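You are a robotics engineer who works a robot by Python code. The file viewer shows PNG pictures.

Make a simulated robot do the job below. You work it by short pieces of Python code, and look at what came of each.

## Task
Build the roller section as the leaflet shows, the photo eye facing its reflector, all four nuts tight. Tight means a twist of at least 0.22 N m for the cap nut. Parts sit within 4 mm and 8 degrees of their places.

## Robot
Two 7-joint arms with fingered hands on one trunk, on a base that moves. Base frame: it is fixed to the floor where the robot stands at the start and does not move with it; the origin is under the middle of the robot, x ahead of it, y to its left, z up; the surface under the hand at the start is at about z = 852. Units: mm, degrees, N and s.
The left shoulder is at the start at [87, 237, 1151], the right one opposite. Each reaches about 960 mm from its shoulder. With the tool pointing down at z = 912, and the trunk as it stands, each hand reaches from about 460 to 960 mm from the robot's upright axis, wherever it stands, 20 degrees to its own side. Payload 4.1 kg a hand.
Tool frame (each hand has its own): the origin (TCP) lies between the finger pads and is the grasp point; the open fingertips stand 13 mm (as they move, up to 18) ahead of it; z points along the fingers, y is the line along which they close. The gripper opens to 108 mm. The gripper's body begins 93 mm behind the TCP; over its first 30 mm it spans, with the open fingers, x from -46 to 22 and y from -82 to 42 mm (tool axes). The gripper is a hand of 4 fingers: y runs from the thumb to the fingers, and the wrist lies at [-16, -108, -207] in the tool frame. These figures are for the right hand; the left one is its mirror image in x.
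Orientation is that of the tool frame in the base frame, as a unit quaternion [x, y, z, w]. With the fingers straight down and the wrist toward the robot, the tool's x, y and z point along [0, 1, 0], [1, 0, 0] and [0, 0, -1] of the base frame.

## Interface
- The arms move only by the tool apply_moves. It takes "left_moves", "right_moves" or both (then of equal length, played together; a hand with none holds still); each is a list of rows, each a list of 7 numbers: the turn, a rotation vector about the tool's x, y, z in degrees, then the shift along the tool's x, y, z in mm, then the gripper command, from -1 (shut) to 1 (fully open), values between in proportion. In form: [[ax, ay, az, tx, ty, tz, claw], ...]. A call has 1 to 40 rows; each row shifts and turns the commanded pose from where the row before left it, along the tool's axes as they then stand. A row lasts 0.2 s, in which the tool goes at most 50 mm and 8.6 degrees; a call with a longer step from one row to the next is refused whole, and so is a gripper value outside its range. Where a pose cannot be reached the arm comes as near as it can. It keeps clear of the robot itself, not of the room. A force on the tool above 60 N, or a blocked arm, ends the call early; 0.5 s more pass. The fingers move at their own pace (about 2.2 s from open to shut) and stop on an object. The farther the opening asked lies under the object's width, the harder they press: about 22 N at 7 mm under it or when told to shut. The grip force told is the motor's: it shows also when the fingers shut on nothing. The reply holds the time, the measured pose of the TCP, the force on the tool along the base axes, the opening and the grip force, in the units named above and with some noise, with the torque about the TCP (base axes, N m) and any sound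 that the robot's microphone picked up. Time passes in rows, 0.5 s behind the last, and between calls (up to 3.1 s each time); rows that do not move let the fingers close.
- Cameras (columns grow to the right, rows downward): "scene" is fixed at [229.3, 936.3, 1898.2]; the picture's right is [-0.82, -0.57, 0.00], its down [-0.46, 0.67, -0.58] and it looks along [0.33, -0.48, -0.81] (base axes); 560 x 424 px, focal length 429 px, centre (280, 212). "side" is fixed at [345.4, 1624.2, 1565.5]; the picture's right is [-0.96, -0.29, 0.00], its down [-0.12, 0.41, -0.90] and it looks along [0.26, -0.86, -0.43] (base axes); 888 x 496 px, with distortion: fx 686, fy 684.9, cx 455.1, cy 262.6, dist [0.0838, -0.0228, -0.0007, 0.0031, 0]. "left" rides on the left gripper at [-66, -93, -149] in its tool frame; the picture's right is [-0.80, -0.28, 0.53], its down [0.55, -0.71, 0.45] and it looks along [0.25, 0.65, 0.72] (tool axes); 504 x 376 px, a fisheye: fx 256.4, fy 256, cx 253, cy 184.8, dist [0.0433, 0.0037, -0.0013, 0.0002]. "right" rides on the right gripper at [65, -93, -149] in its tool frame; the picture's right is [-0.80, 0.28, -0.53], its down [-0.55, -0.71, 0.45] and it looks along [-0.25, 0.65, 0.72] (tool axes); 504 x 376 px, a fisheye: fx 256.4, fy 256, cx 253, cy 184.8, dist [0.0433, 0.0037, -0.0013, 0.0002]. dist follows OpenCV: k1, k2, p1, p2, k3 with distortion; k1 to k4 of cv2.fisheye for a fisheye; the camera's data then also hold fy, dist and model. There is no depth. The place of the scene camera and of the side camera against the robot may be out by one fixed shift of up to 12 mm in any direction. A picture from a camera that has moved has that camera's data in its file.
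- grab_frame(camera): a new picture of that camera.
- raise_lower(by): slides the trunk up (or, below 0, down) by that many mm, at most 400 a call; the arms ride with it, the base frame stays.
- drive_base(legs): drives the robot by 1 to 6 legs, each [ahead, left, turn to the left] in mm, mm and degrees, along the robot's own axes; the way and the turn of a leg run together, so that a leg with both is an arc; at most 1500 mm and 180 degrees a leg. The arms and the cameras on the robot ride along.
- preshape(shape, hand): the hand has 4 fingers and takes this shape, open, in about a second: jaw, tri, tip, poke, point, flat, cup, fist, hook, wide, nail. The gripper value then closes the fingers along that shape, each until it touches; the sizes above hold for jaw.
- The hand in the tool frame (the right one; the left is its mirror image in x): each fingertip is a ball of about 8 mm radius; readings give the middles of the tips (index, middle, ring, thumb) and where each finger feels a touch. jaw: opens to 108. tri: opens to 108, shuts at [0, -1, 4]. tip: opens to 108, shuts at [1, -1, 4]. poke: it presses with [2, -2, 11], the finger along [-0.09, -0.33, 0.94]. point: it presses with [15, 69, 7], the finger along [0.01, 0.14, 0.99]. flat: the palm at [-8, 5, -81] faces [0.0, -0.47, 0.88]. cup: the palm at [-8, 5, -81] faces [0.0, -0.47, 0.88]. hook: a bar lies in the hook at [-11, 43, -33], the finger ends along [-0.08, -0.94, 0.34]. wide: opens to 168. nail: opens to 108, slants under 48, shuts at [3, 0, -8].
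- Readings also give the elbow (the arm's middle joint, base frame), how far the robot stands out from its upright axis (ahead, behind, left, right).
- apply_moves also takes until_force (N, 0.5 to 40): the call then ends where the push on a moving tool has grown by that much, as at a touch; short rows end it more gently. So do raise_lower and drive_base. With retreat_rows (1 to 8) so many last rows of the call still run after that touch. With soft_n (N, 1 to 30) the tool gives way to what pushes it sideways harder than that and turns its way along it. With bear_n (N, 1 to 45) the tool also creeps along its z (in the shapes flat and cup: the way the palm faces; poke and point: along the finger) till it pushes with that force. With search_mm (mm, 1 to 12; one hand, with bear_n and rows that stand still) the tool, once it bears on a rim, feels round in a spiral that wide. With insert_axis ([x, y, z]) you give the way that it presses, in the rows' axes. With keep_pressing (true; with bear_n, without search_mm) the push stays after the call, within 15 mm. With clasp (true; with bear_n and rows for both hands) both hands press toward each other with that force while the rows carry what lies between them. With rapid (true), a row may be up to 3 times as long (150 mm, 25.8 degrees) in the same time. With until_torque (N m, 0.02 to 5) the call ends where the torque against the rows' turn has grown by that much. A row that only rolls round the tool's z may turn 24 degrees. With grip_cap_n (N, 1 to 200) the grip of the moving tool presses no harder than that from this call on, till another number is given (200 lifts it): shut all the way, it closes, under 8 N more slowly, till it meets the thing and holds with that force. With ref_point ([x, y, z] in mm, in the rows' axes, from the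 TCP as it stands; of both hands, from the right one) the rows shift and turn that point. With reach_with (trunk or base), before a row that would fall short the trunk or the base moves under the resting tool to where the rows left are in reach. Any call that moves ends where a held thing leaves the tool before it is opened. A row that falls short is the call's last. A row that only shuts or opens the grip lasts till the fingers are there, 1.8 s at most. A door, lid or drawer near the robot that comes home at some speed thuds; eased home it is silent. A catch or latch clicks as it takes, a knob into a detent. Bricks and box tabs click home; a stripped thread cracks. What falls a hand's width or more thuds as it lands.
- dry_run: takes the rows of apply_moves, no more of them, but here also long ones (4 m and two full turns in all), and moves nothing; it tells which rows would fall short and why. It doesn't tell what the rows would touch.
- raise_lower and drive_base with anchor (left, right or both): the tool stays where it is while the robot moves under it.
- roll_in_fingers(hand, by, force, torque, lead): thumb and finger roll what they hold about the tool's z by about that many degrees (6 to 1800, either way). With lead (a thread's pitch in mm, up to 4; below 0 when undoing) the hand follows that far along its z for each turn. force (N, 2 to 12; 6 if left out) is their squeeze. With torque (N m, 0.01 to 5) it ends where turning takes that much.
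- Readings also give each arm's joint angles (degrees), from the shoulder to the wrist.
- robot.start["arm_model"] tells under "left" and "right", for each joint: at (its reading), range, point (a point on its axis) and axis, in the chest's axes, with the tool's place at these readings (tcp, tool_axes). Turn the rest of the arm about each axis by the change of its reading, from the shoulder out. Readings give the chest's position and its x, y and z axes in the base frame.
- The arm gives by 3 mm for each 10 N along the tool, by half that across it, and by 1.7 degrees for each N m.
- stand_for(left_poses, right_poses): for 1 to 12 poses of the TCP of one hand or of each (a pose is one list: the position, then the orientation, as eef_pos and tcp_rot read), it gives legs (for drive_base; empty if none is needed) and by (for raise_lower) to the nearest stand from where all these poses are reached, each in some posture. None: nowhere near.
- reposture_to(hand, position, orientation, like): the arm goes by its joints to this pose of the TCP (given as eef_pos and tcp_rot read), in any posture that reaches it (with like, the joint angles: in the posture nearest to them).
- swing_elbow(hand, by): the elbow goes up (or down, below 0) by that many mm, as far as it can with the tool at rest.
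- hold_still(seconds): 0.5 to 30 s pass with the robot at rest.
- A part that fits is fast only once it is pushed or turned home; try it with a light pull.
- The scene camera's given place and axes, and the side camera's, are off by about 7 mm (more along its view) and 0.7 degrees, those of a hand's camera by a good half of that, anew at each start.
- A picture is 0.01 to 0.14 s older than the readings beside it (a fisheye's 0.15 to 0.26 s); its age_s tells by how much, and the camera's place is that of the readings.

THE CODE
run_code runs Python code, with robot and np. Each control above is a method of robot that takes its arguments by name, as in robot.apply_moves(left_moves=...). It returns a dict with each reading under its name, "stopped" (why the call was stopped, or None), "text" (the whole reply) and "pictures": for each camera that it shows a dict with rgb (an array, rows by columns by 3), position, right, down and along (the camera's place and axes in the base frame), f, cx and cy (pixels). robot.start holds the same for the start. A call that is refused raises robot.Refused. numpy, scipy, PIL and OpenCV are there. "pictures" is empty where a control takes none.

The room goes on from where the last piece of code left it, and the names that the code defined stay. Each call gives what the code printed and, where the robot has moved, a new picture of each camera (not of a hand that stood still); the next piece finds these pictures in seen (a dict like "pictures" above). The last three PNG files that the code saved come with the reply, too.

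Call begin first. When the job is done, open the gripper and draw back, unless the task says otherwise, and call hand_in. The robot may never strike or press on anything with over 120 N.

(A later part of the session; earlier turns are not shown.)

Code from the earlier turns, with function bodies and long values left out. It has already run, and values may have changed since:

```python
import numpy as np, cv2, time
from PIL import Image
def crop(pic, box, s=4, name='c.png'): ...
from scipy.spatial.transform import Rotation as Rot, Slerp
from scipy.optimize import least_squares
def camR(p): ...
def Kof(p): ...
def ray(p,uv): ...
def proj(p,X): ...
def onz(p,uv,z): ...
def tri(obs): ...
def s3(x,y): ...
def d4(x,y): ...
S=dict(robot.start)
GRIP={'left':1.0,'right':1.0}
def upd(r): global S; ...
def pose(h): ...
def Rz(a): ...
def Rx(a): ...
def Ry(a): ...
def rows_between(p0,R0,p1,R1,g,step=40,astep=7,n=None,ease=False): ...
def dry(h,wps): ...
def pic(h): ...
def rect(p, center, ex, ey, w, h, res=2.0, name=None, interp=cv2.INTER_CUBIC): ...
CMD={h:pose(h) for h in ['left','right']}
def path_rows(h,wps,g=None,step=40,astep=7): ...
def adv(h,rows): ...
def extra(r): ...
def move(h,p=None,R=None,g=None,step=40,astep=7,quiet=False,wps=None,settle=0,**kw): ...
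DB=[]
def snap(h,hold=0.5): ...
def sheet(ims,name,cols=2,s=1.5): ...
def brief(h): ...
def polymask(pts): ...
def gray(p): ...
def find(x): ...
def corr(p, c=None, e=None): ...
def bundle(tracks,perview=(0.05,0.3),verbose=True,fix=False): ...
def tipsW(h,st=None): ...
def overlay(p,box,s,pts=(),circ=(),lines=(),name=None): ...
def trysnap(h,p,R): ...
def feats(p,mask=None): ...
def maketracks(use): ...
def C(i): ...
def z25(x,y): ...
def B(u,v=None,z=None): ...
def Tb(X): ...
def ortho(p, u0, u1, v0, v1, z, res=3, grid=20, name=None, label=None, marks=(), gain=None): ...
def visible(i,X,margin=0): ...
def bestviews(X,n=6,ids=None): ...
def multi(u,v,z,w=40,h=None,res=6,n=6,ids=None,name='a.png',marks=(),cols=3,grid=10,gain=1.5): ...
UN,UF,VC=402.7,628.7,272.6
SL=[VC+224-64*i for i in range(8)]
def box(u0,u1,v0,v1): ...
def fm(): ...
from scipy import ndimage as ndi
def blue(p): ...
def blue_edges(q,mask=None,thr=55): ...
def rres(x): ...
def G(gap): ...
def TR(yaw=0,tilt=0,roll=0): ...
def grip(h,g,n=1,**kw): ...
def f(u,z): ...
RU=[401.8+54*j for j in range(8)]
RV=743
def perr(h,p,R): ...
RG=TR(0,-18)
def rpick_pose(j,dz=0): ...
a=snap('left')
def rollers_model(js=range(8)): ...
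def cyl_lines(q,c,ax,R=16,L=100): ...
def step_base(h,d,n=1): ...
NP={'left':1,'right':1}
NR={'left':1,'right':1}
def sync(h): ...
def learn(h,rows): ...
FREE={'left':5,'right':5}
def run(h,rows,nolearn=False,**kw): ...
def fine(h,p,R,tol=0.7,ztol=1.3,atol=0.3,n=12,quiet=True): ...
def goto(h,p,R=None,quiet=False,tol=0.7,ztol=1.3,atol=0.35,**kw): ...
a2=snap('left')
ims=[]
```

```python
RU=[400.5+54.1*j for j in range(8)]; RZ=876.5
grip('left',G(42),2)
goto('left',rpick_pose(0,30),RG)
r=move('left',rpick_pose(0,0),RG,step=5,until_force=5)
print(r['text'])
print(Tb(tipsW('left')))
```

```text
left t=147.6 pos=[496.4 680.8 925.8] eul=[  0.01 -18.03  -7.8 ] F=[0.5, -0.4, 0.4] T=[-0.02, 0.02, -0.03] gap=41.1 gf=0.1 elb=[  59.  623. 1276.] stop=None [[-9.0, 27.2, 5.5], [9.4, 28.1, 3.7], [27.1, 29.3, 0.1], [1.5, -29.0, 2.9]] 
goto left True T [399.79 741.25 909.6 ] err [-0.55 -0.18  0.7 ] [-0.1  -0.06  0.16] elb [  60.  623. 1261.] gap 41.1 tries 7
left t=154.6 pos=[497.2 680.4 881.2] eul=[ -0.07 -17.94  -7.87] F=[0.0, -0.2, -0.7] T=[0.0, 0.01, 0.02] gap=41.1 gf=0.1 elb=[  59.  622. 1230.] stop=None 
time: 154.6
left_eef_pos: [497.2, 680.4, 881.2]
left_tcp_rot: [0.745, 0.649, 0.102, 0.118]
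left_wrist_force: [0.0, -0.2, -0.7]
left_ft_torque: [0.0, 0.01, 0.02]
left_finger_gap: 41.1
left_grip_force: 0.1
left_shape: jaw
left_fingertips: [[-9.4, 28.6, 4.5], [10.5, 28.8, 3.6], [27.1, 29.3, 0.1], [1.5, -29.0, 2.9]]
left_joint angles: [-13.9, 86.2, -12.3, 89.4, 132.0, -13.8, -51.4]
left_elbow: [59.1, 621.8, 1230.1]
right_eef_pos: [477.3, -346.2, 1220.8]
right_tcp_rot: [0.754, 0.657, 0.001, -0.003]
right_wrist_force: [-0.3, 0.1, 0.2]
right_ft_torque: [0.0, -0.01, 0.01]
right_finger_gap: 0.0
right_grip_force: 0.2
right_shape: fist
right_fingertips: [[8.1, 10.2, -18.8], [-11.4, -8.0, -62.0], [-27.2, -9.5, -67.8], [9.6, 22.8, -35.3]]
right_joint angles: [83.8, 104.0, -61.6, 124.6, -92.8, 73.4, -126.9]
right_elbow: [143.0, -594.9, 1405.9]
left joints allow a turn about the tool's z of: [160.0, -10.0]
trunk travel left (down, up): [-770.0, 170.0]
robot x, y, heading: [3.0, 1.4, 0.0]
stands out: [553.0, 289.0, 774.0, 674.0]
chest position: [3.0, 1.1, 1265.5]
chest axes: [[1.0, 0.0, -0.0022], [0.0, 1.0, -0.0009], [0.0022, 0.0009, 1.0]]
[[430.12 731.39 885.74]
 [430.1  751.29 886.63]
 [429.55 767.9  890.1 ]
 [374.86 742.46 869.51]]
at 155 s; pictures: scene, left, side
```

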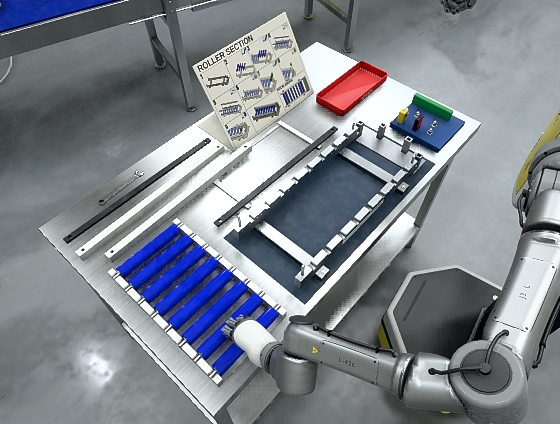

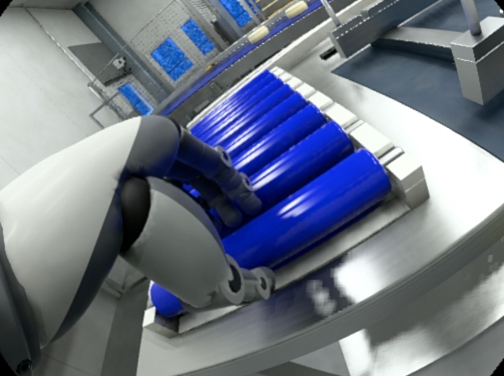

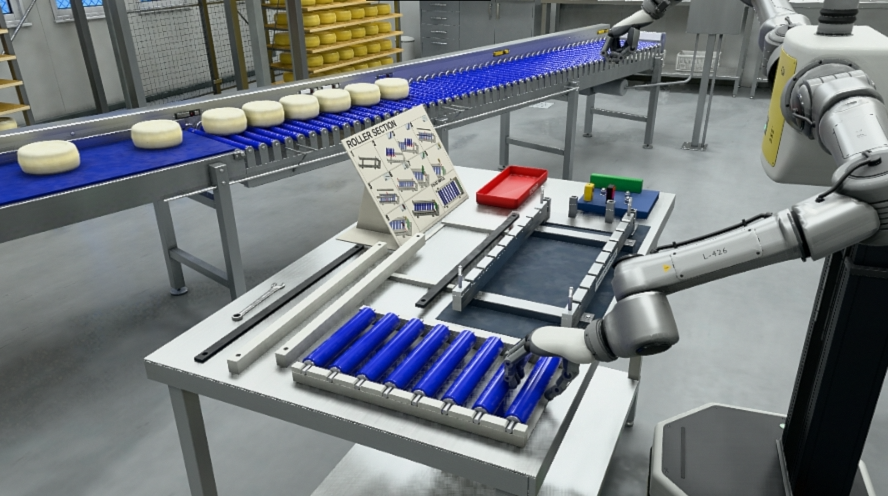

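```python
goto('left',rpick_pose(0,-1),RG,tol=1.0)
r=grip('left',G(22),2,grip_cap_n=16)
print(r['text'].split('right_eef')[0])
move('left',CMD['left'][0]+[0,0,25],step=6)
move('left',B(RU[0]+20,RV,1000),TR(0,-10),settle=3); print(S['left_fingertips'])
a=snap('left')
```

```text
goto left True T [398.8  741.82 879.7 ] err [ 0.35 -0.88 -0.4 ] [-0.    0.03  0.1 ] elb [  59.  618. 1232.] gap 41.1 tries 0
left t=156.8 pos=[494.7 681.9 880.1] eul=[  0.11 -17.94  -7.98] F=[0.5, 0.2, 0.6] T=[-0.01, 0.02, -0.01] gap=29.5 gf=16.6 elb=[  59.  618. 1232.] stop=None [[-8.9, 21.9, 3.7], [9.7, 21.8, 4.2], [27.0, 21.5, 1.1], [1.1, -23.9, 3.2]] 
time: 156.8
left_eef_pos: [494.7, 681.9, 880.1]
left_tcp_rot: [0.745, 0.648, 0.103, 0.117]
left_wrist_force: [0.5, 0.2, 0.6]
left_mean force: [0.26, 0.2, 0.54]
left_ft_torque: [-0.01, 0.02, -0.01]
left_finger_gap: 29.5
left_grip_force: 16.6
left_shape: jaw
left_fingertips: [[-8.9, 21.9, 3.7], [9.7, 21.8, 4.2], [27.0, 21.5, 1.1], [1.1, -23.9, 3.2]]
left_touch: [[-8.8, 16.1, 4.8], [10.1, 17.1, 4.4], [27.1, 15.8, 1.4], [0.9, -18.5, 4.3]]
left_joint angles: [-14.1, 86.0, -12.1, 89.3, 131.9, -13.9, -51.6]
left_elbow: [59.1, 617.9, 1232.2]

left t=158.3 pos=[496.2 680.8 904. ] eul=[ -0.01 -17.87  -7.8 ] F=[0.8, -1.2, -2.2] T=[0.0, 0.0, 0.0] gap=29.4 gf=15.9 elb=[  59.  622. 1257.] stop=None 
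left t=160.0 pos=[515.  678.3 998.8] eul=[ 0.19 -9.91 -7.83] F=[0.4, 0.0, -1.7] T=[0.0, 0.06, -0.01] gap=28.6 gf=16.2 elb=[  97.  612. 1358.] stop=None 
[[-8.6, 20.9, 4.1], [9.7, 21.8, 4.2], [28.7, 21.6, 0.1], [1.1, -23.9, 3.2]]
at 160 s; pictures: scene, left, side
```

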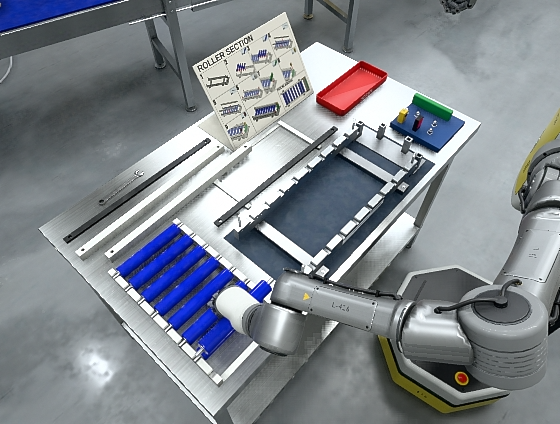

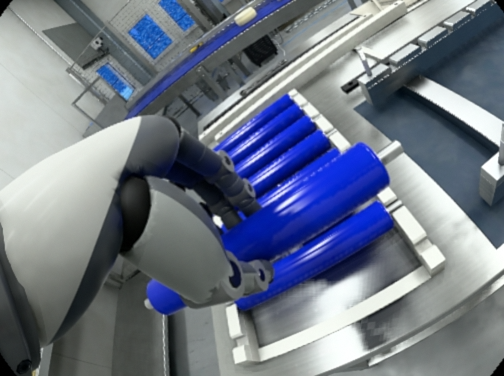

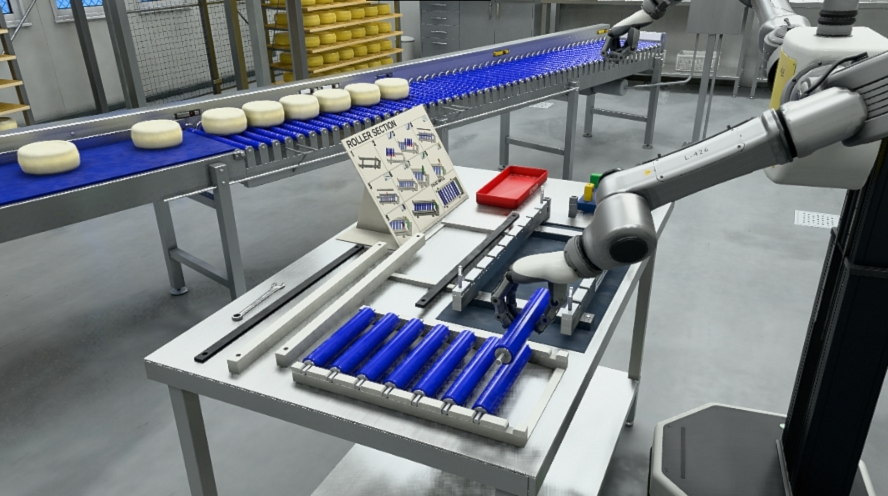

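```python
move('left',wps=[(B(470,700,1030),TR(-30,-5)),(B(516,SL[0]-20,1030),TR(-90))],step=35,astep=6)
goto('left',B(516,SL[0],960),TR(-90))
a=snap('left')
def samp(img,uv): return ndi.map_coordinates(img,[uv[...,1],uv[...,0]],order=1,mode='nearest')
def fit_roller(p,x0=None,show=None,R_=None,iters=4):
    # roller in the tool frame: centre (x,y,z), slopes dy/dx, dz/dx in deg, radius
    q=corr(p); tp,tR=p['tcp']; img=ndi.gaussian_filter(blue(p),0.6)
    x=np.array([2,-1,3,0,0,16.3]) if x0 is None else np.array(x0,float)
    def geom(x):
        c=tp+tR.apply(x[:3]); ax=tR.apply([1,np.tan(np.radians(x[3])),np.tan(np.radians(x[4]))]); ax/=np.linalg.norm(ax)
        d=c-q['position']; n=np.cross(ax,d); n/=np.linalg.norm(n); w=np.cross(n,ax); D=abs(w@d); w=w*np.sign(w@d)
        R=x[5] if R_ is None else R_; s=R/D; co=np.sqrt(1-s*s)
        if n@tR.apply([0,1,0])<0: n=-n
        P_=[];N_=[]
        for sg,ts in ((1,np.linspace(-94,-28,14)),(-1,np.r_[np.linspace(-94,-22,14),np.linspace(75,94,5)])):
            for t in ts: P_.append(c+sg*R*co*n-R*s*w+t*ax); N_.append(sg*n)
        for an in np.radians([-60,-45,-30,30,45,60]): P_.append(c-100*ax+R*(np.sin(an)*n-np.cos(an)*w)); N_.append(-ax)
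        for an in np.radians([-75,-60,-45,-30,-15,0]): P_.append(c+100*ax+R*(np.sin(an)*n-np.cos(an)*w)); N_.append(ax)
        return np.array(P_),np.array(N_),c,ax
    for it in range(iters):
        Pp,Nn,c,ax=geom(x); uv=proj(q,Pp); nn=proj(q,Pp+Nn*0.5)-uv; nn/=np.linalg.norm(nn,axis=1)[:,None]
        rng=[7,4,3,2.5][min(it,3)]; ts=np.arange(-rng,rng+.01,0.25)
        pr=samp(img,uv[:,None]+ts[None,:,None]*nn[:,None]); g=-np.gradient(pr,axis=1)*4
        k=g.argmax(1); st=g.max(1); tg=uv+ts[k][:,None]*nn; ok=(st>8)&(k>0)&(k<len(ts)-1)
        def f(x): return np.r_[(((proj(q,geom(x)[0])-tg)*nn).sum(1))[ok],(x[5]-16.3)*0.3,(x[2]-3)*0.1,(x[1]+0.5)*0.2]
        s=least_squares(f,x,loss='cauchy',f_scale=0.5); x=s.x
    Pp,Nn,c,ax=geom(x)
    if show:
        im=overlay(p,(130,120,420,330),4,lines=[(q,L,(0,255,0)) for L in cyl_lines(q,c,ax,x[5] if R_ is None else R_)])
        for u in tg[ok]: cv2.circle(im,tuple(np.round((u+.5-[130,120])*4-.5).astype(int)),2,(255,0,0),-1)
        Image.fromarray(im).save(show)
    return x,ok.sum(),np.median(np.abs(s.fun))
print(fit_roller(a,show='a.png')); print(fit_roller(a,R_=16));print(fit_roller(a,R_=17)); print(S['left_fingertips'],S.get('left_touch'))
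```

```text
left t=165.1 pos=[ 576.5  402.6 1030.2] eul=[ -0.09  -0.35 -97.57] F=[-0.3, -0.3, -1.6] T=[-0.02, 0.01, -0.01] gap=28.7 gf=15.6 elb=[ 263.  572. 1208.] stop=None 
goto left True T [516.03 496.52 959.  ] err [-0.02  0.09  1.  ] [ 0.01  0.11 -0.25] elb [ 262.  568. 1181.] gap 28.7 tries 0
(array([ 1.84,  0.63,  7.95,  0.08, -0.06, 17.27]), np.int64(42), np.float64(0.21376058183205476))
(array([ 3.3 , -3.33,  2.12,  2.  ,  4.11, 16.3 ]), np.int64(43), np.float64(0.23646604301468044))
(array([ 2.24, -0.12,  6.68,  0.59,  0.84, 16.3 ]), np.int64(43), np.float64(0.22350283115134453))
[[-9.0, 21.8, 4.0], [9.7, 21.8, 4.2], [26.7, 22.6, 0.7], [1.1, -23.9, 3.2]] [[-8.9, 17.4, 4.8], [10.6, 17.7, 5.2], [27.0, 15.6, 1.4], [1.0, -17.7, 4.2]]
at 167 s; pictures: scene, left, side, a.png
```

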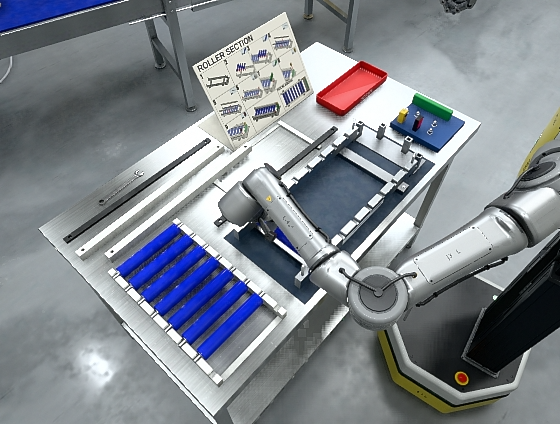

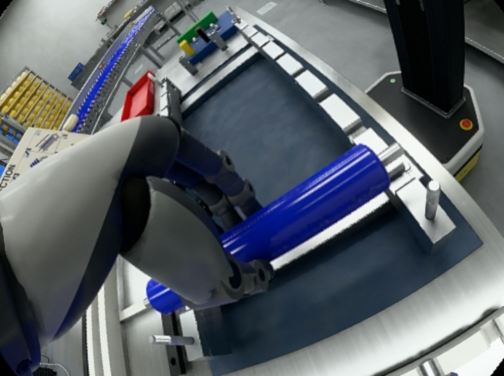

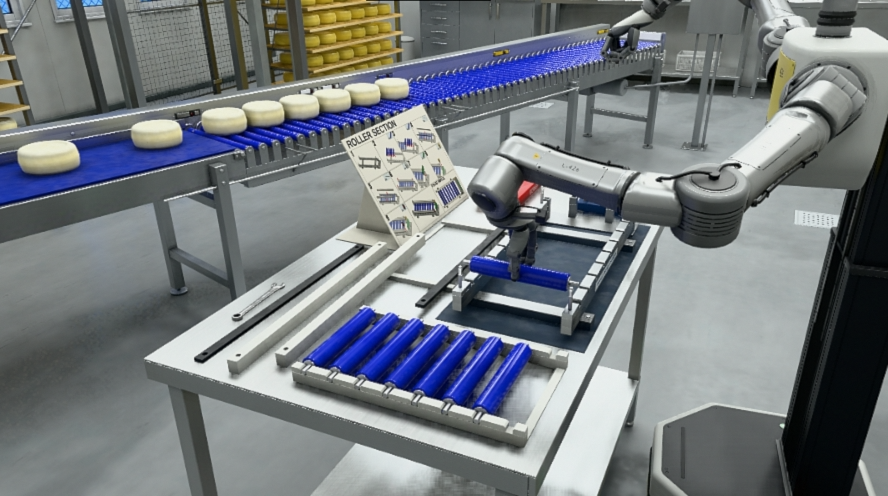

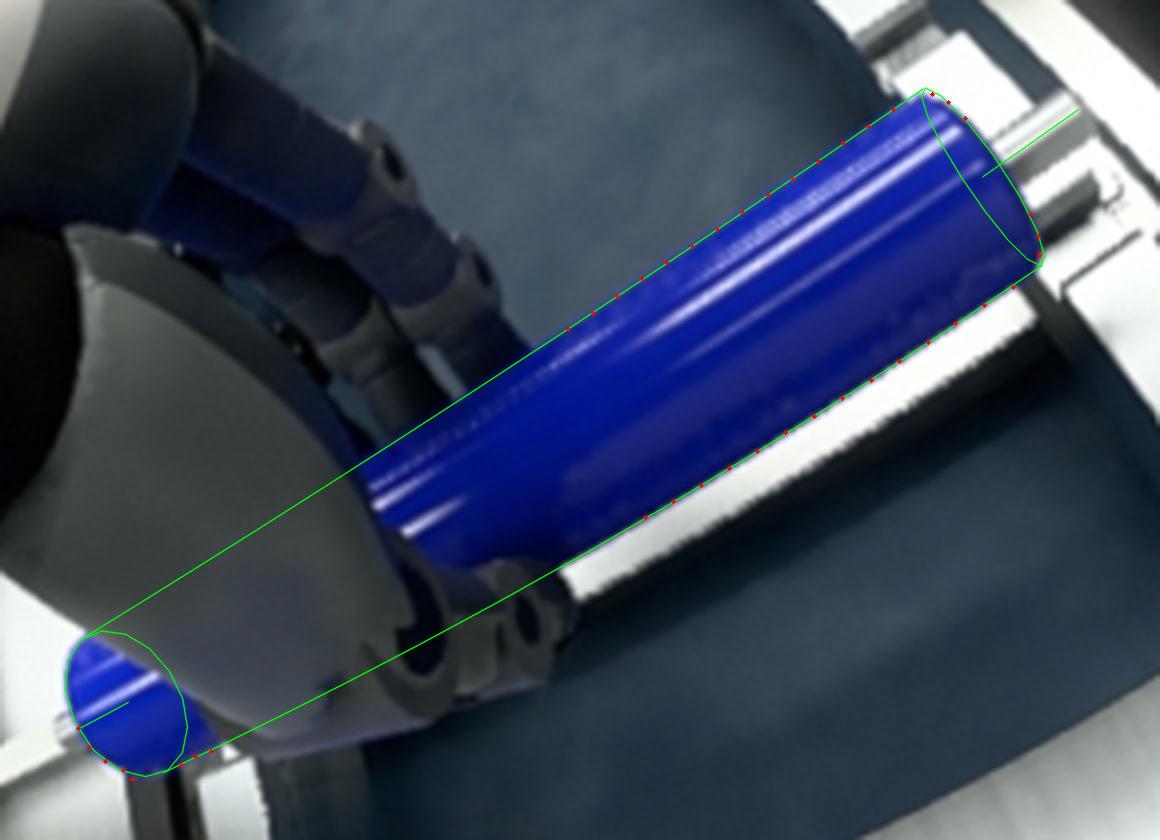

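```python
UC=(UN+UF)/2
def rplace_pose(x,k,z,tilt=0):
    # x: roller in tool frame
    ax=np.array([1,np.tan(np.radians(x[3])),np.tan(np.radians(x[4]))]); ax/=np.linalg.norm(ax)
    Rc,_=Rot.align_vectors([[1,0,0]],[ax])
    R=TR(-90,tilt)*Rc
    return B(UC,SL[k],z)-R.apply(x[:3]),R
xr=np.array([1.9,0.2,7.5,0.2,0.2,17])
goto('left',*rplace_pose(xr,0,936))
r=move('left',*rplace_pose(xr,0,900),step=2.5,until_force=4)
p,R=pose('left'); print('roller centre',Tb(p+R.apply(xr[:3])))
a=snap('left'); print(fit_roller(a,show='a.png'),S['left_wrist_force'],S.get('left_mean force'))
```

```text
goto left True T [514.23 497.08 943.4 ] err [-0.5  -0.22  0.09] [-0.02 -0.08 -0.05] elb [ 263.  566. 1172.] gap 28.1 tries 2
left t=172.3 pos=[576.2 422.9 916.9] eul=[  0.11   0.01 -97.57] F=[0.4, 0.0, 0.1] T=[-0.02, 0.02, -0.06] gap=28.9 gf=16.3 elb=[ 260.  560. 1156.] stop=stopped in row 14 (left hand): the force on the tool changed by as much as was asked; the commanded pose now lies on the row's line, as far along as the tool got stopped in row 14 (left hand): the force on the tool changed by as much as was asked; the commanded pose now lies on the row's line, as far along as the tool got
roller centre [516.26 496.1  909.4 ]
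(array([ 2.88, -0.49,  8.91,  0.68,  1.35, 17.54]), np.int64(42), np.float64(0.2243622778144322)) [1.1, -2.3, 0.2] [0.62, -0.83, 0.1]
at 173 s; pictures: scene, left, side, a.png
```

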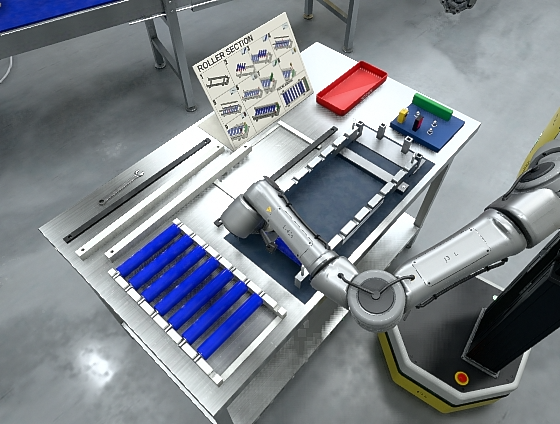

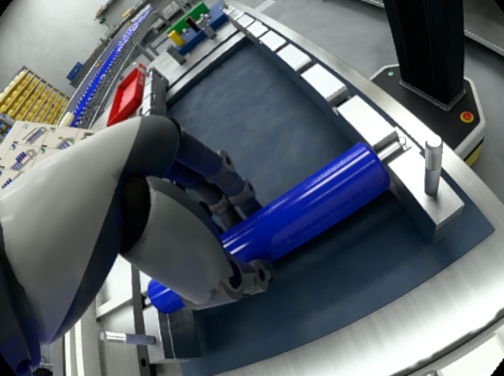

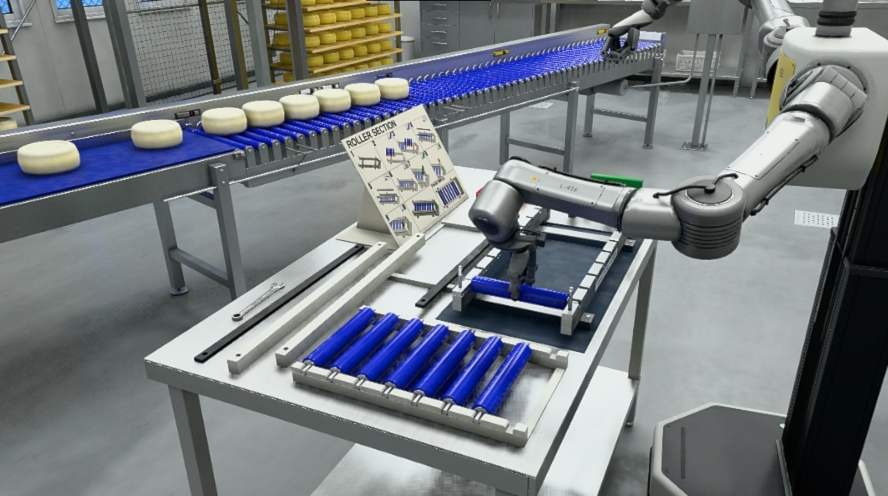

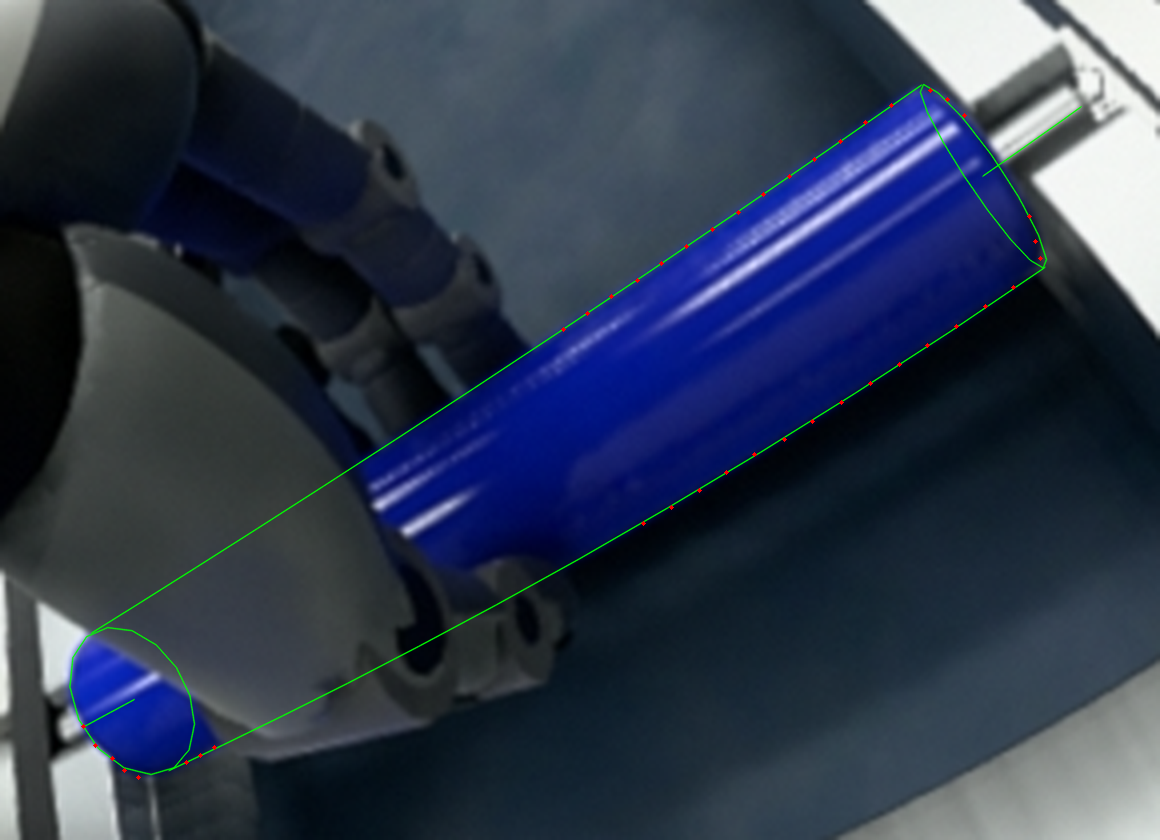

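```python
grip('left',G(42),2)
move('left',CMD['left'][0]+[0,0,40],step=8)
move('left',B(516,SL[0]-10,1020),TR(-70,0))
a=snap('left')
ortho(corr(a),380,660,420,570,909,4,name='a.png',marks=fm(),gain=1.3)
```

```text
left t=174.1 pos=[576.  423.4 916.8] eul=[  0.11   0.01 -97.45] F=[0.6, 0.8, -0.3] T=[0.02, 0.02, 0.01] gap=41.0 gf=0.2 elb=[ 260.  560. 1156.] stop=None [[-8.9, 29.4, 5.3], [9.8, 29.2, 5.3], [26.5, 28.7, 0.6], [2.0, -29.4, 2.6]] 
left t=175.6 pos=[575.8 424.6 957. ] eul=[  0.22   0.13 -97.45] F=[-0.1, -0.3, 0.5] T=[0.02, 0.02, 0.02] gap=41.1 gf=0.0 elb=[ 256.  565. 1176.] stop=None 
left t=176.7 pos=[ 576.1  412.  1019.9] eul=[  0.22  -0.14 -77.83] F=[-0.7, 0.7, 0.1] T=[0.01, 0.0, 0.0] gap=41.1 gf=0.0 elb=[ 227.  589. 1213.] stop=None
at 177 s; pictures: scene, left, side, a.png
```

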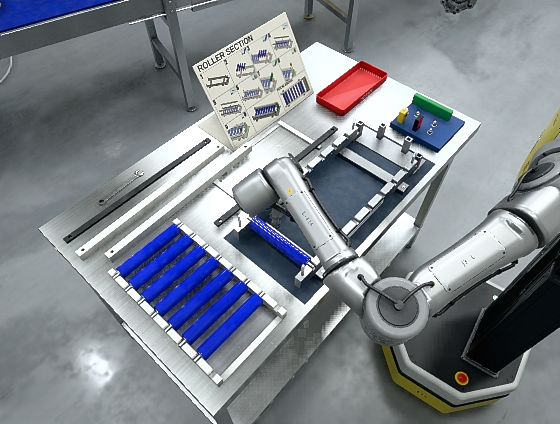

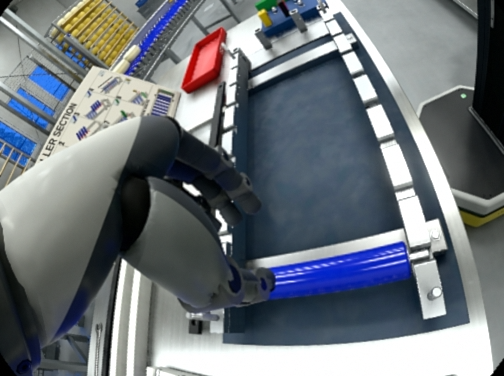

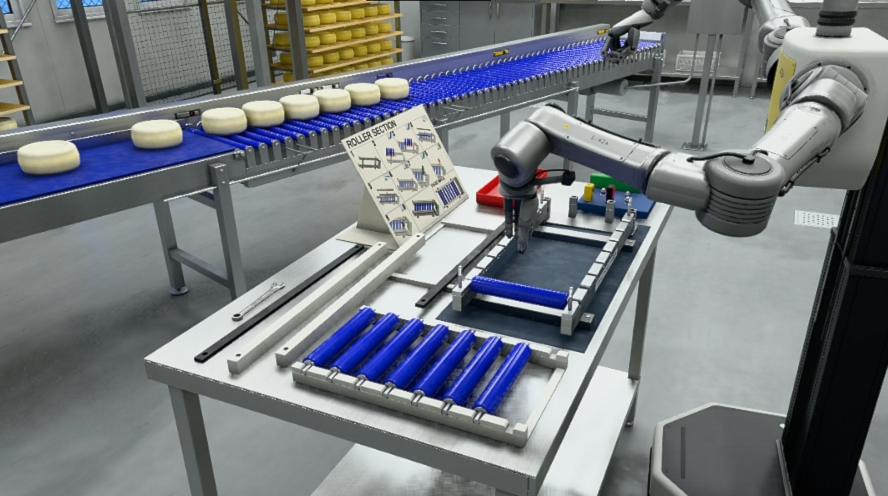

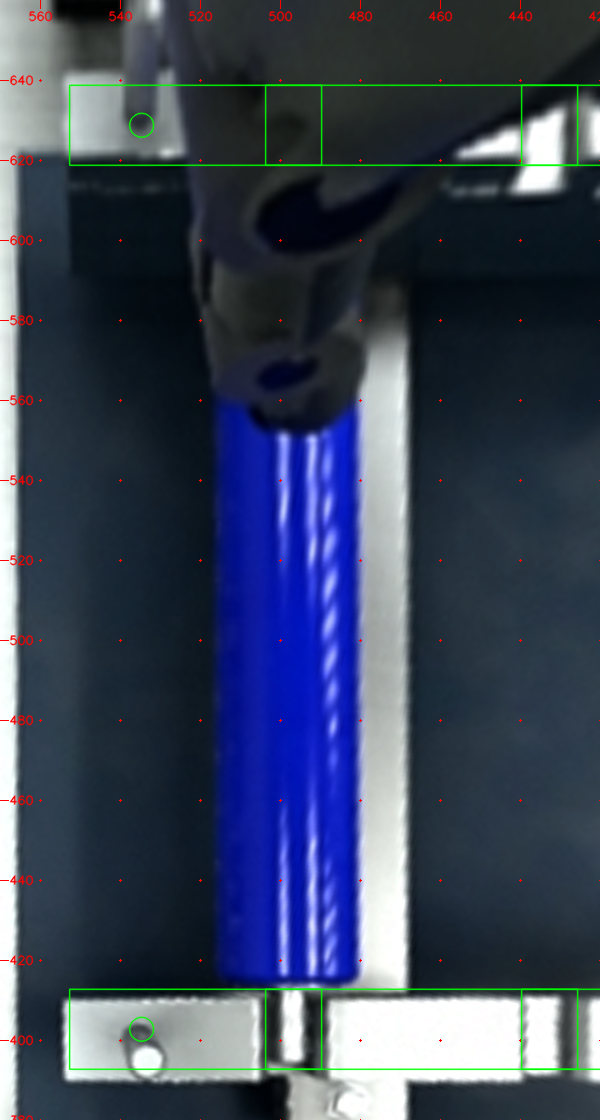

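```python
RZ=875.0
def pick_roller(j):
    h='left'
    move(h,wps=[(B(min(RU[j],600),690,1020),TR(-20,-10)),(rpick_pose(j,60),RG)],g=G(42),quiet=True)
    goto(h,rpick_pose(j,30),RG,tol=0.9,quiet=True)
    r=move(h,rpick_pose(j,-0.5),RG,step=5,until_force=5,quiet=True)
    dp,_=perr(h,rpick_pose(j,-0.5),RG); print('at grasp err',Tb(dp),S['left_wrist_force'],'touch',S.get('left_touch') if 'left_touch' in r else None)
    if r['stopped'] and abs(dp[2])>2.5: return False
    r=grip(h,G(22),2,grip_cap_n=16)
    if not 26<S['left_finger_gap']<33: return False
    r=move(h,CMD[h][0]+[0,0,25],step=6,until_force=10,quiet=True)
    if r['stopped']: return False
    move(h,CMD[h][0]+[0,0,100],quiet=True)
    print('lifted',S['left_wrist_force'],S['left_finger_gap'])
    return 26<S['left_finger_gap']<33
def place_roller(k,tilt=0):
    h='left'
    r=move(h,wps=[(B(516,690,1030),TR(-30,-5)),(B(516,max(SL[k],400),1030),TR(-90,tilt)),(B(516,SL[k],1000),None),(B(516,SL[k],965),None)],step=35,astep=6,quiet=True)
    if r['stopped']: return False
    a=snap(h); x,n,e=fit_roller(a,[2,0,6,0,0,17.2],show='a.png',R_=17.3); print('in hand',x,n,e)
    if n<30 or e>0.45 or abs(x[0]-2)>6 or abs(x[3])>3 or abs(x[4])>4: return False
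    goto(h,*rplace_pose(x,k,938,tilt),tol=0.8)
    r=move(h,*rplace_pose(x,k,901,tilt),step=2.5,until_force=4,quiet=True)
    p,R=pose(h); c=Tb(p+R.apply(x[:3])); print('roller centre',c,'want',SL[k],S['left_wrist_force'],S['left_ft_torque'])
    a=snap(h); x2,n,e=fit_roller(a,x,show='b.png',R_=17.3); c=Tb(p+R.apply(x2[:3])); print('seated',x2,c)
    if not (905.5<c[2]<912) or not r['stopped'] or abs(x2[4]-x[4])>2: return False
    grip(h,G(42),2)
    move(h,CMD[h][0]+[0,0,40],step=8,quiet=True)
    move(h,CMD[h][0]+[0,0,65],quiet=True)
    return True
ok=pick_roller(1) and place_roller(1); print(ok)
```

```text
at grasp err [-0.59 -0.41 -0.6 ] [-0.1, 0.8, 0.2] touch None
left t=185.0 pos=[549.3 674.  878.8] eul=[  0.38 -17.91  -7.61] F=[0.3, -0.7, -0.2] T=[0.0, -0.03, -0.01] gap=30.8 gf=15.9 elb=[ 100.  620. 1216.] stop=None [[-10.2, 22.5, 3.2], [8.8, 23.2, 4.1], [27.3, 22.9, 0.0], [1.1, -24.3, 3.1]] 
lifted [-0.4, -0.2, -2.0] 30.3
in hand [ 3.1  -0.88  4.93  0.51  2.07 16.3 ] 42 0.23156155044786264
goto left True T [512.23 432.03 941.8 ] err [ 0.15 -0.36  1.01] [-0.15 -0.11  0.04] elb [ 256.  566. 1163.] gap 30.1 tries 5
left t=200.2 pos=[564.8 360.5 913.2] eul=[  1.94   0.12 -97.22] F=[-0.3, -1.1, 1.2] T=[0.01, 0.01, -0.02] gap=29.6 gf=16.0 elb=[ 253.  561. 1148.] stop=stopped in row 14 (left hand): the force on the tool changed by as much as was asked; the commanded pose now lies on the row's line, as far along as the tool got stopped in row 14 (left hand): the force on the tool changed by as much as was asked; the commanded pose now lies on the row's line, as far along as the tool got
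roller centre [514.66 433.84 908.38] want 432.6 [-0.3, -1.1, 1.2] [0.01, 0.01, -0.02]
seated [ 2.68  0.71  4.16  0.89  3.19 16.3 ] [514.23 432.25 909.13]
left t=202.1 pos=[564.9 360.7 913.1] eul=[  1.94   0.12 -97.22] F=[-1.0, 0.2, 0.7] T=[0.02, -0.01, -0.01] gap=42.0 gf=0.0 elb=[ 253.  561. 1148.] stop=None [[-9.2, 29.3, 4.4], [9.6, 28.6, 4.1], [26.9, 28.9, -0.4], [1.8, -29.9, 3.2]] 
True
at 204 s; pictures: scene, left, side, a.png, b.png
```

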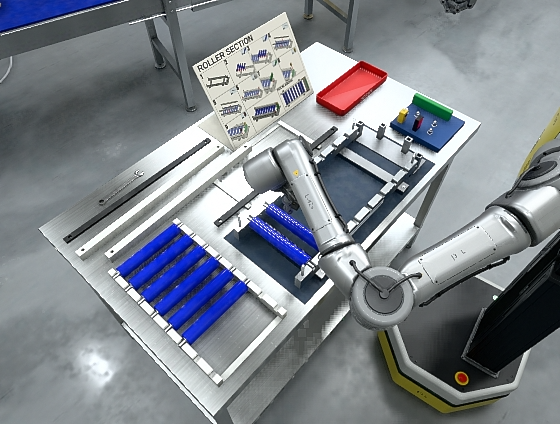

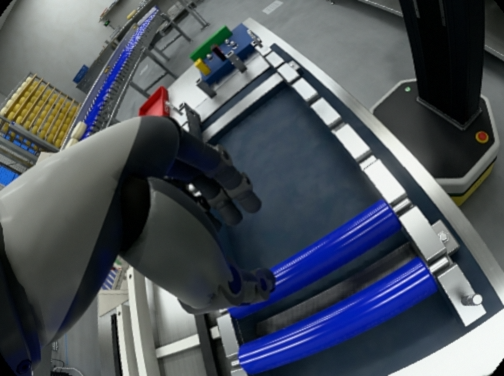

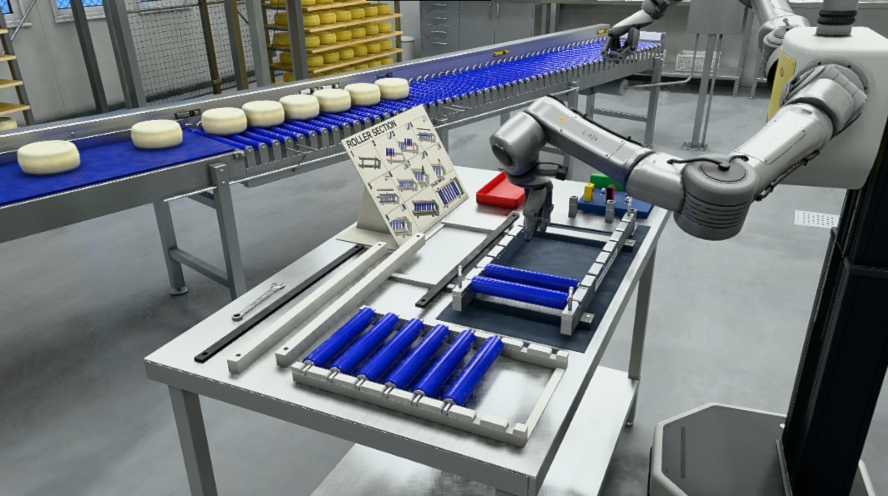

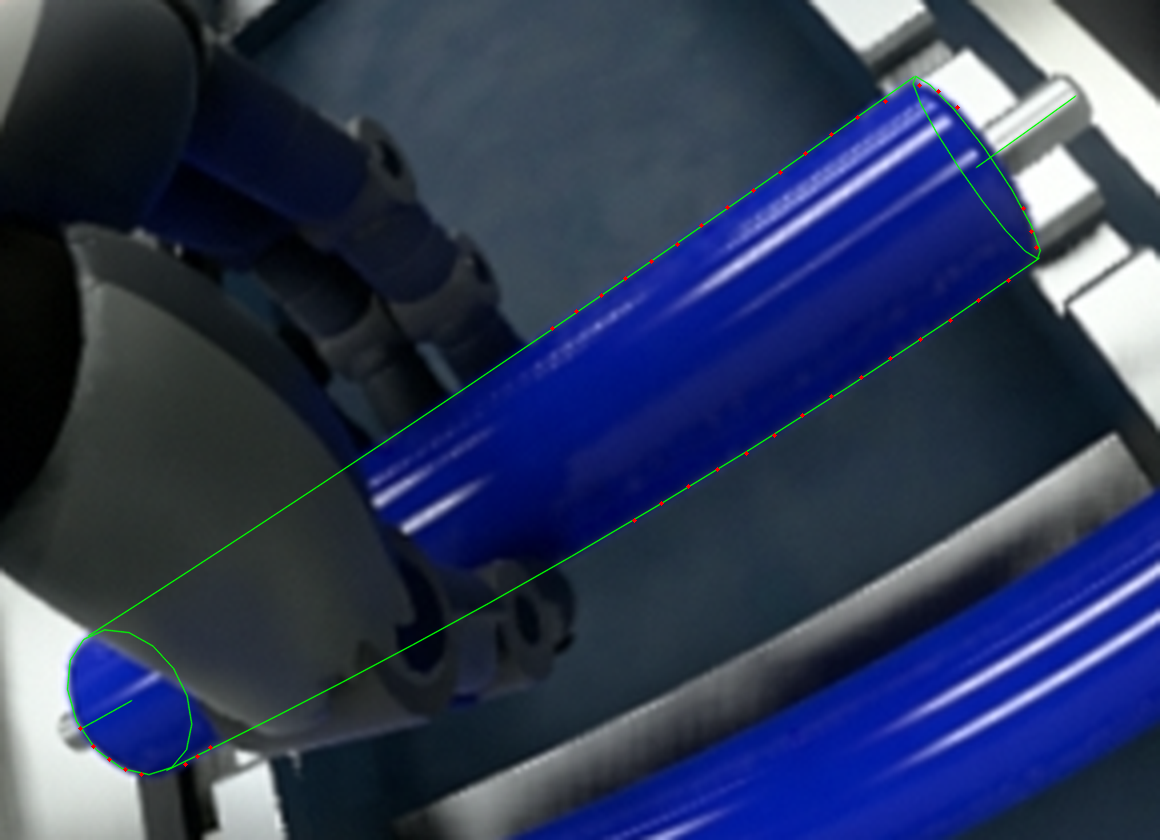

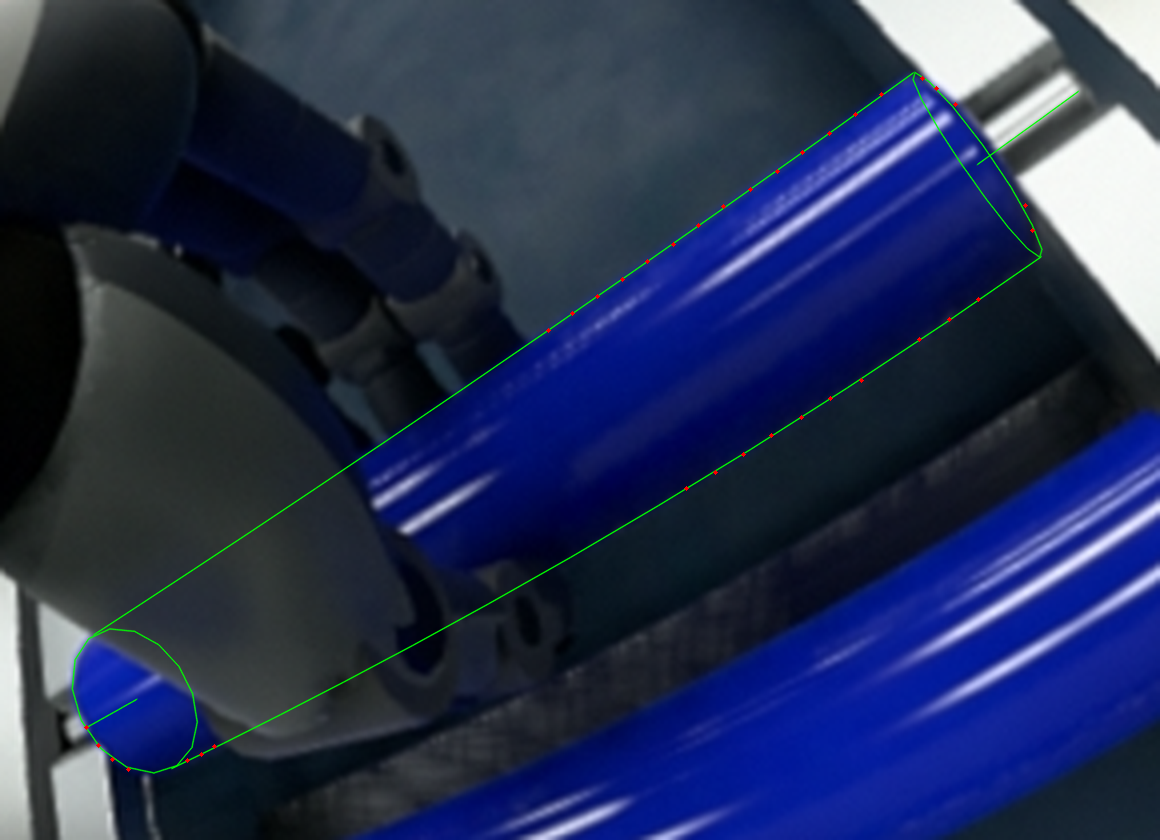

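```python
_rpp=rplace_pose
def rplace_pose(x,k,z,tilt=0):
    x=np.array(x,float); dz=x[4]*0.6; x[4]-=dz; x[3]-=dz*0.55
    return _rpp(x,k,z,tilt)
for j in (2,3):
    ok=pick_roller(j) and place_roller(j); print(j,ok)
    if not ok: break
import os
```

```text
at grasp err [-1.3   0.46  0.4 ] [0.3, -0.2, 0.1] touch None
left t=212.9 pos=[603.4 665.9 878.2] eul=[  0.04 -18.19  -7.97] F=[0.2, 0.4, -0.2] T=[0.02, -0.02, -0.01] gap=29.5 gf=15.8 elb=[ 132.  608. 1170.] stop=None [[-8.0, 22.2, 3.7], [8.3, 22.4, 3.8], [27.7, 22.1, 1.3], [0.9, -24.2, 3.0]] 
lifted [0.5, -0.1, -1.6] 30.4
in hand [ 2.96 -0.2   3.68 -0.33  0.52 16.3 ] 44 0.18583835573293025
goto left True T [513.13 368.68 942.2 ] err [-0.43 -0.19 -0.53] [-0.03 -0.21 -0.18] elb [ 275.  550. 1148.] gap 29.4 tries 0
left t=224.5 pos=[555.6 295.6 911.9] eul=[  0.     0.   -98.02] F=[0.4, -0.3, 0.0] T=[0.01, 0.04, -0.02] gap=29.7 gf=15.9 elb=[ 272.  545. 1134.] stop=stopped in row 14 (left hand): the force on the tool changed by as much as was asked; the commanded pose now lies on the row's line, as far along as the tool got stopped in row 14 (left hand): the force on the tool changed by as much as was asked; the commanded pose now lies on the row's line, as far along as the tool got
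roller centre [513.94 367.56 908.22] want 368.6 [0.4, -0.3, 0.0] [0.01, 0.04, -0.02]
seated [ 2.78 -0.08  3.8   0.17  1.05 16.3 ] [513.77 367.44 908.1 ]
left t=226.6 pos=[555.7 295.7 911.9] eul=[  0.     0.   -98.02] F=[0.2, -0.7, 0.5] T=[0.0, 0.01, 0.01] gap=41.9 gf=0.0 elb=[ 272.  545. 1134.] stop=None [[-8.9, 28.8, 3.6], [8.8, 28.4, 4.0], [27.2, 29.4, -0.5], [1.6, -29.1, 2.7]] 
2 True
at grasp err [ 1.82 -0.18  0.8 ] [-0.1, 0.2, 0.3] touch None
left t=240.0 pos=[654.3 659.7 877. ] eul=[  0.2  -18.02  -8.  ] F=[1.5, 0.1, -0.5] T=[0.01, 0.0, -0.06] gap=29.8 gf=16.4 elb=[ 176.  587. 1135.] stop=None [[-9.2, 23.0, 3.5], [9.2, 23.5, 3.6], [27.0, 23.5, 0.8], [1.3, -22.9, 2.8]] 
lifted [0.4, -0.5, -1.5] 29.5
in hand [ 1.27  0.33  5.14 -0.45  0.68 16.3 ] 44 0.22193241817265724
goto left True T [514.91 304.74 942.8 ] err [-0.47  0.27  0.33] [-0.14 -0.15 -0.11] elb [ 291.  531. 1126.] gap 29.4 tries 0
left t=253.4 pos=[551.2 233.2 913.5] eul=[  0.11   0.12 -98.26] F=[0.5, -0.3, -1.6] T=[0.02, 0.02, 0.01] gap=29.4 gf=15.6 elb=[ 288.  523. 1112.] stop=stopped in row 14 (left hand): the force on the tool changed by as much as was asked; the commanded pose now lies on the row's line, as far along as the tool got stopped in row 14 (left hand): the force on the tool changed by as much as was asked; the commanded pose now lies on the row's line, as far along as the tool got
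roller centre [516.26 304.62 908.36] want 304.6 [0.5, -0.3, -1.6] [0.02, 0.02, 0.01]
seated [ 1.34  1.77  4.68 -0.3   1.21 16.3 ] [516.31 303.17 908.82]
left t=255.3 pos=[551.  233.2 913.6] eul=[  0.22   0.13 -98.26] F=[0.0, 0.1, 1.0] T=[-0.04, -0.01, 0.02] gap=41.6 gf=0.1 elb=[ 288.  523. 1112.] stop=None [[-9.6, 28.7, 4.4], [9.5, 28.0, 4.3], [26.8, 29.1, -0.1], [1.7, -30.0, 2.6]] 
3 True
at 258 s; pictures: scene, left, side, a.png, b.png
```

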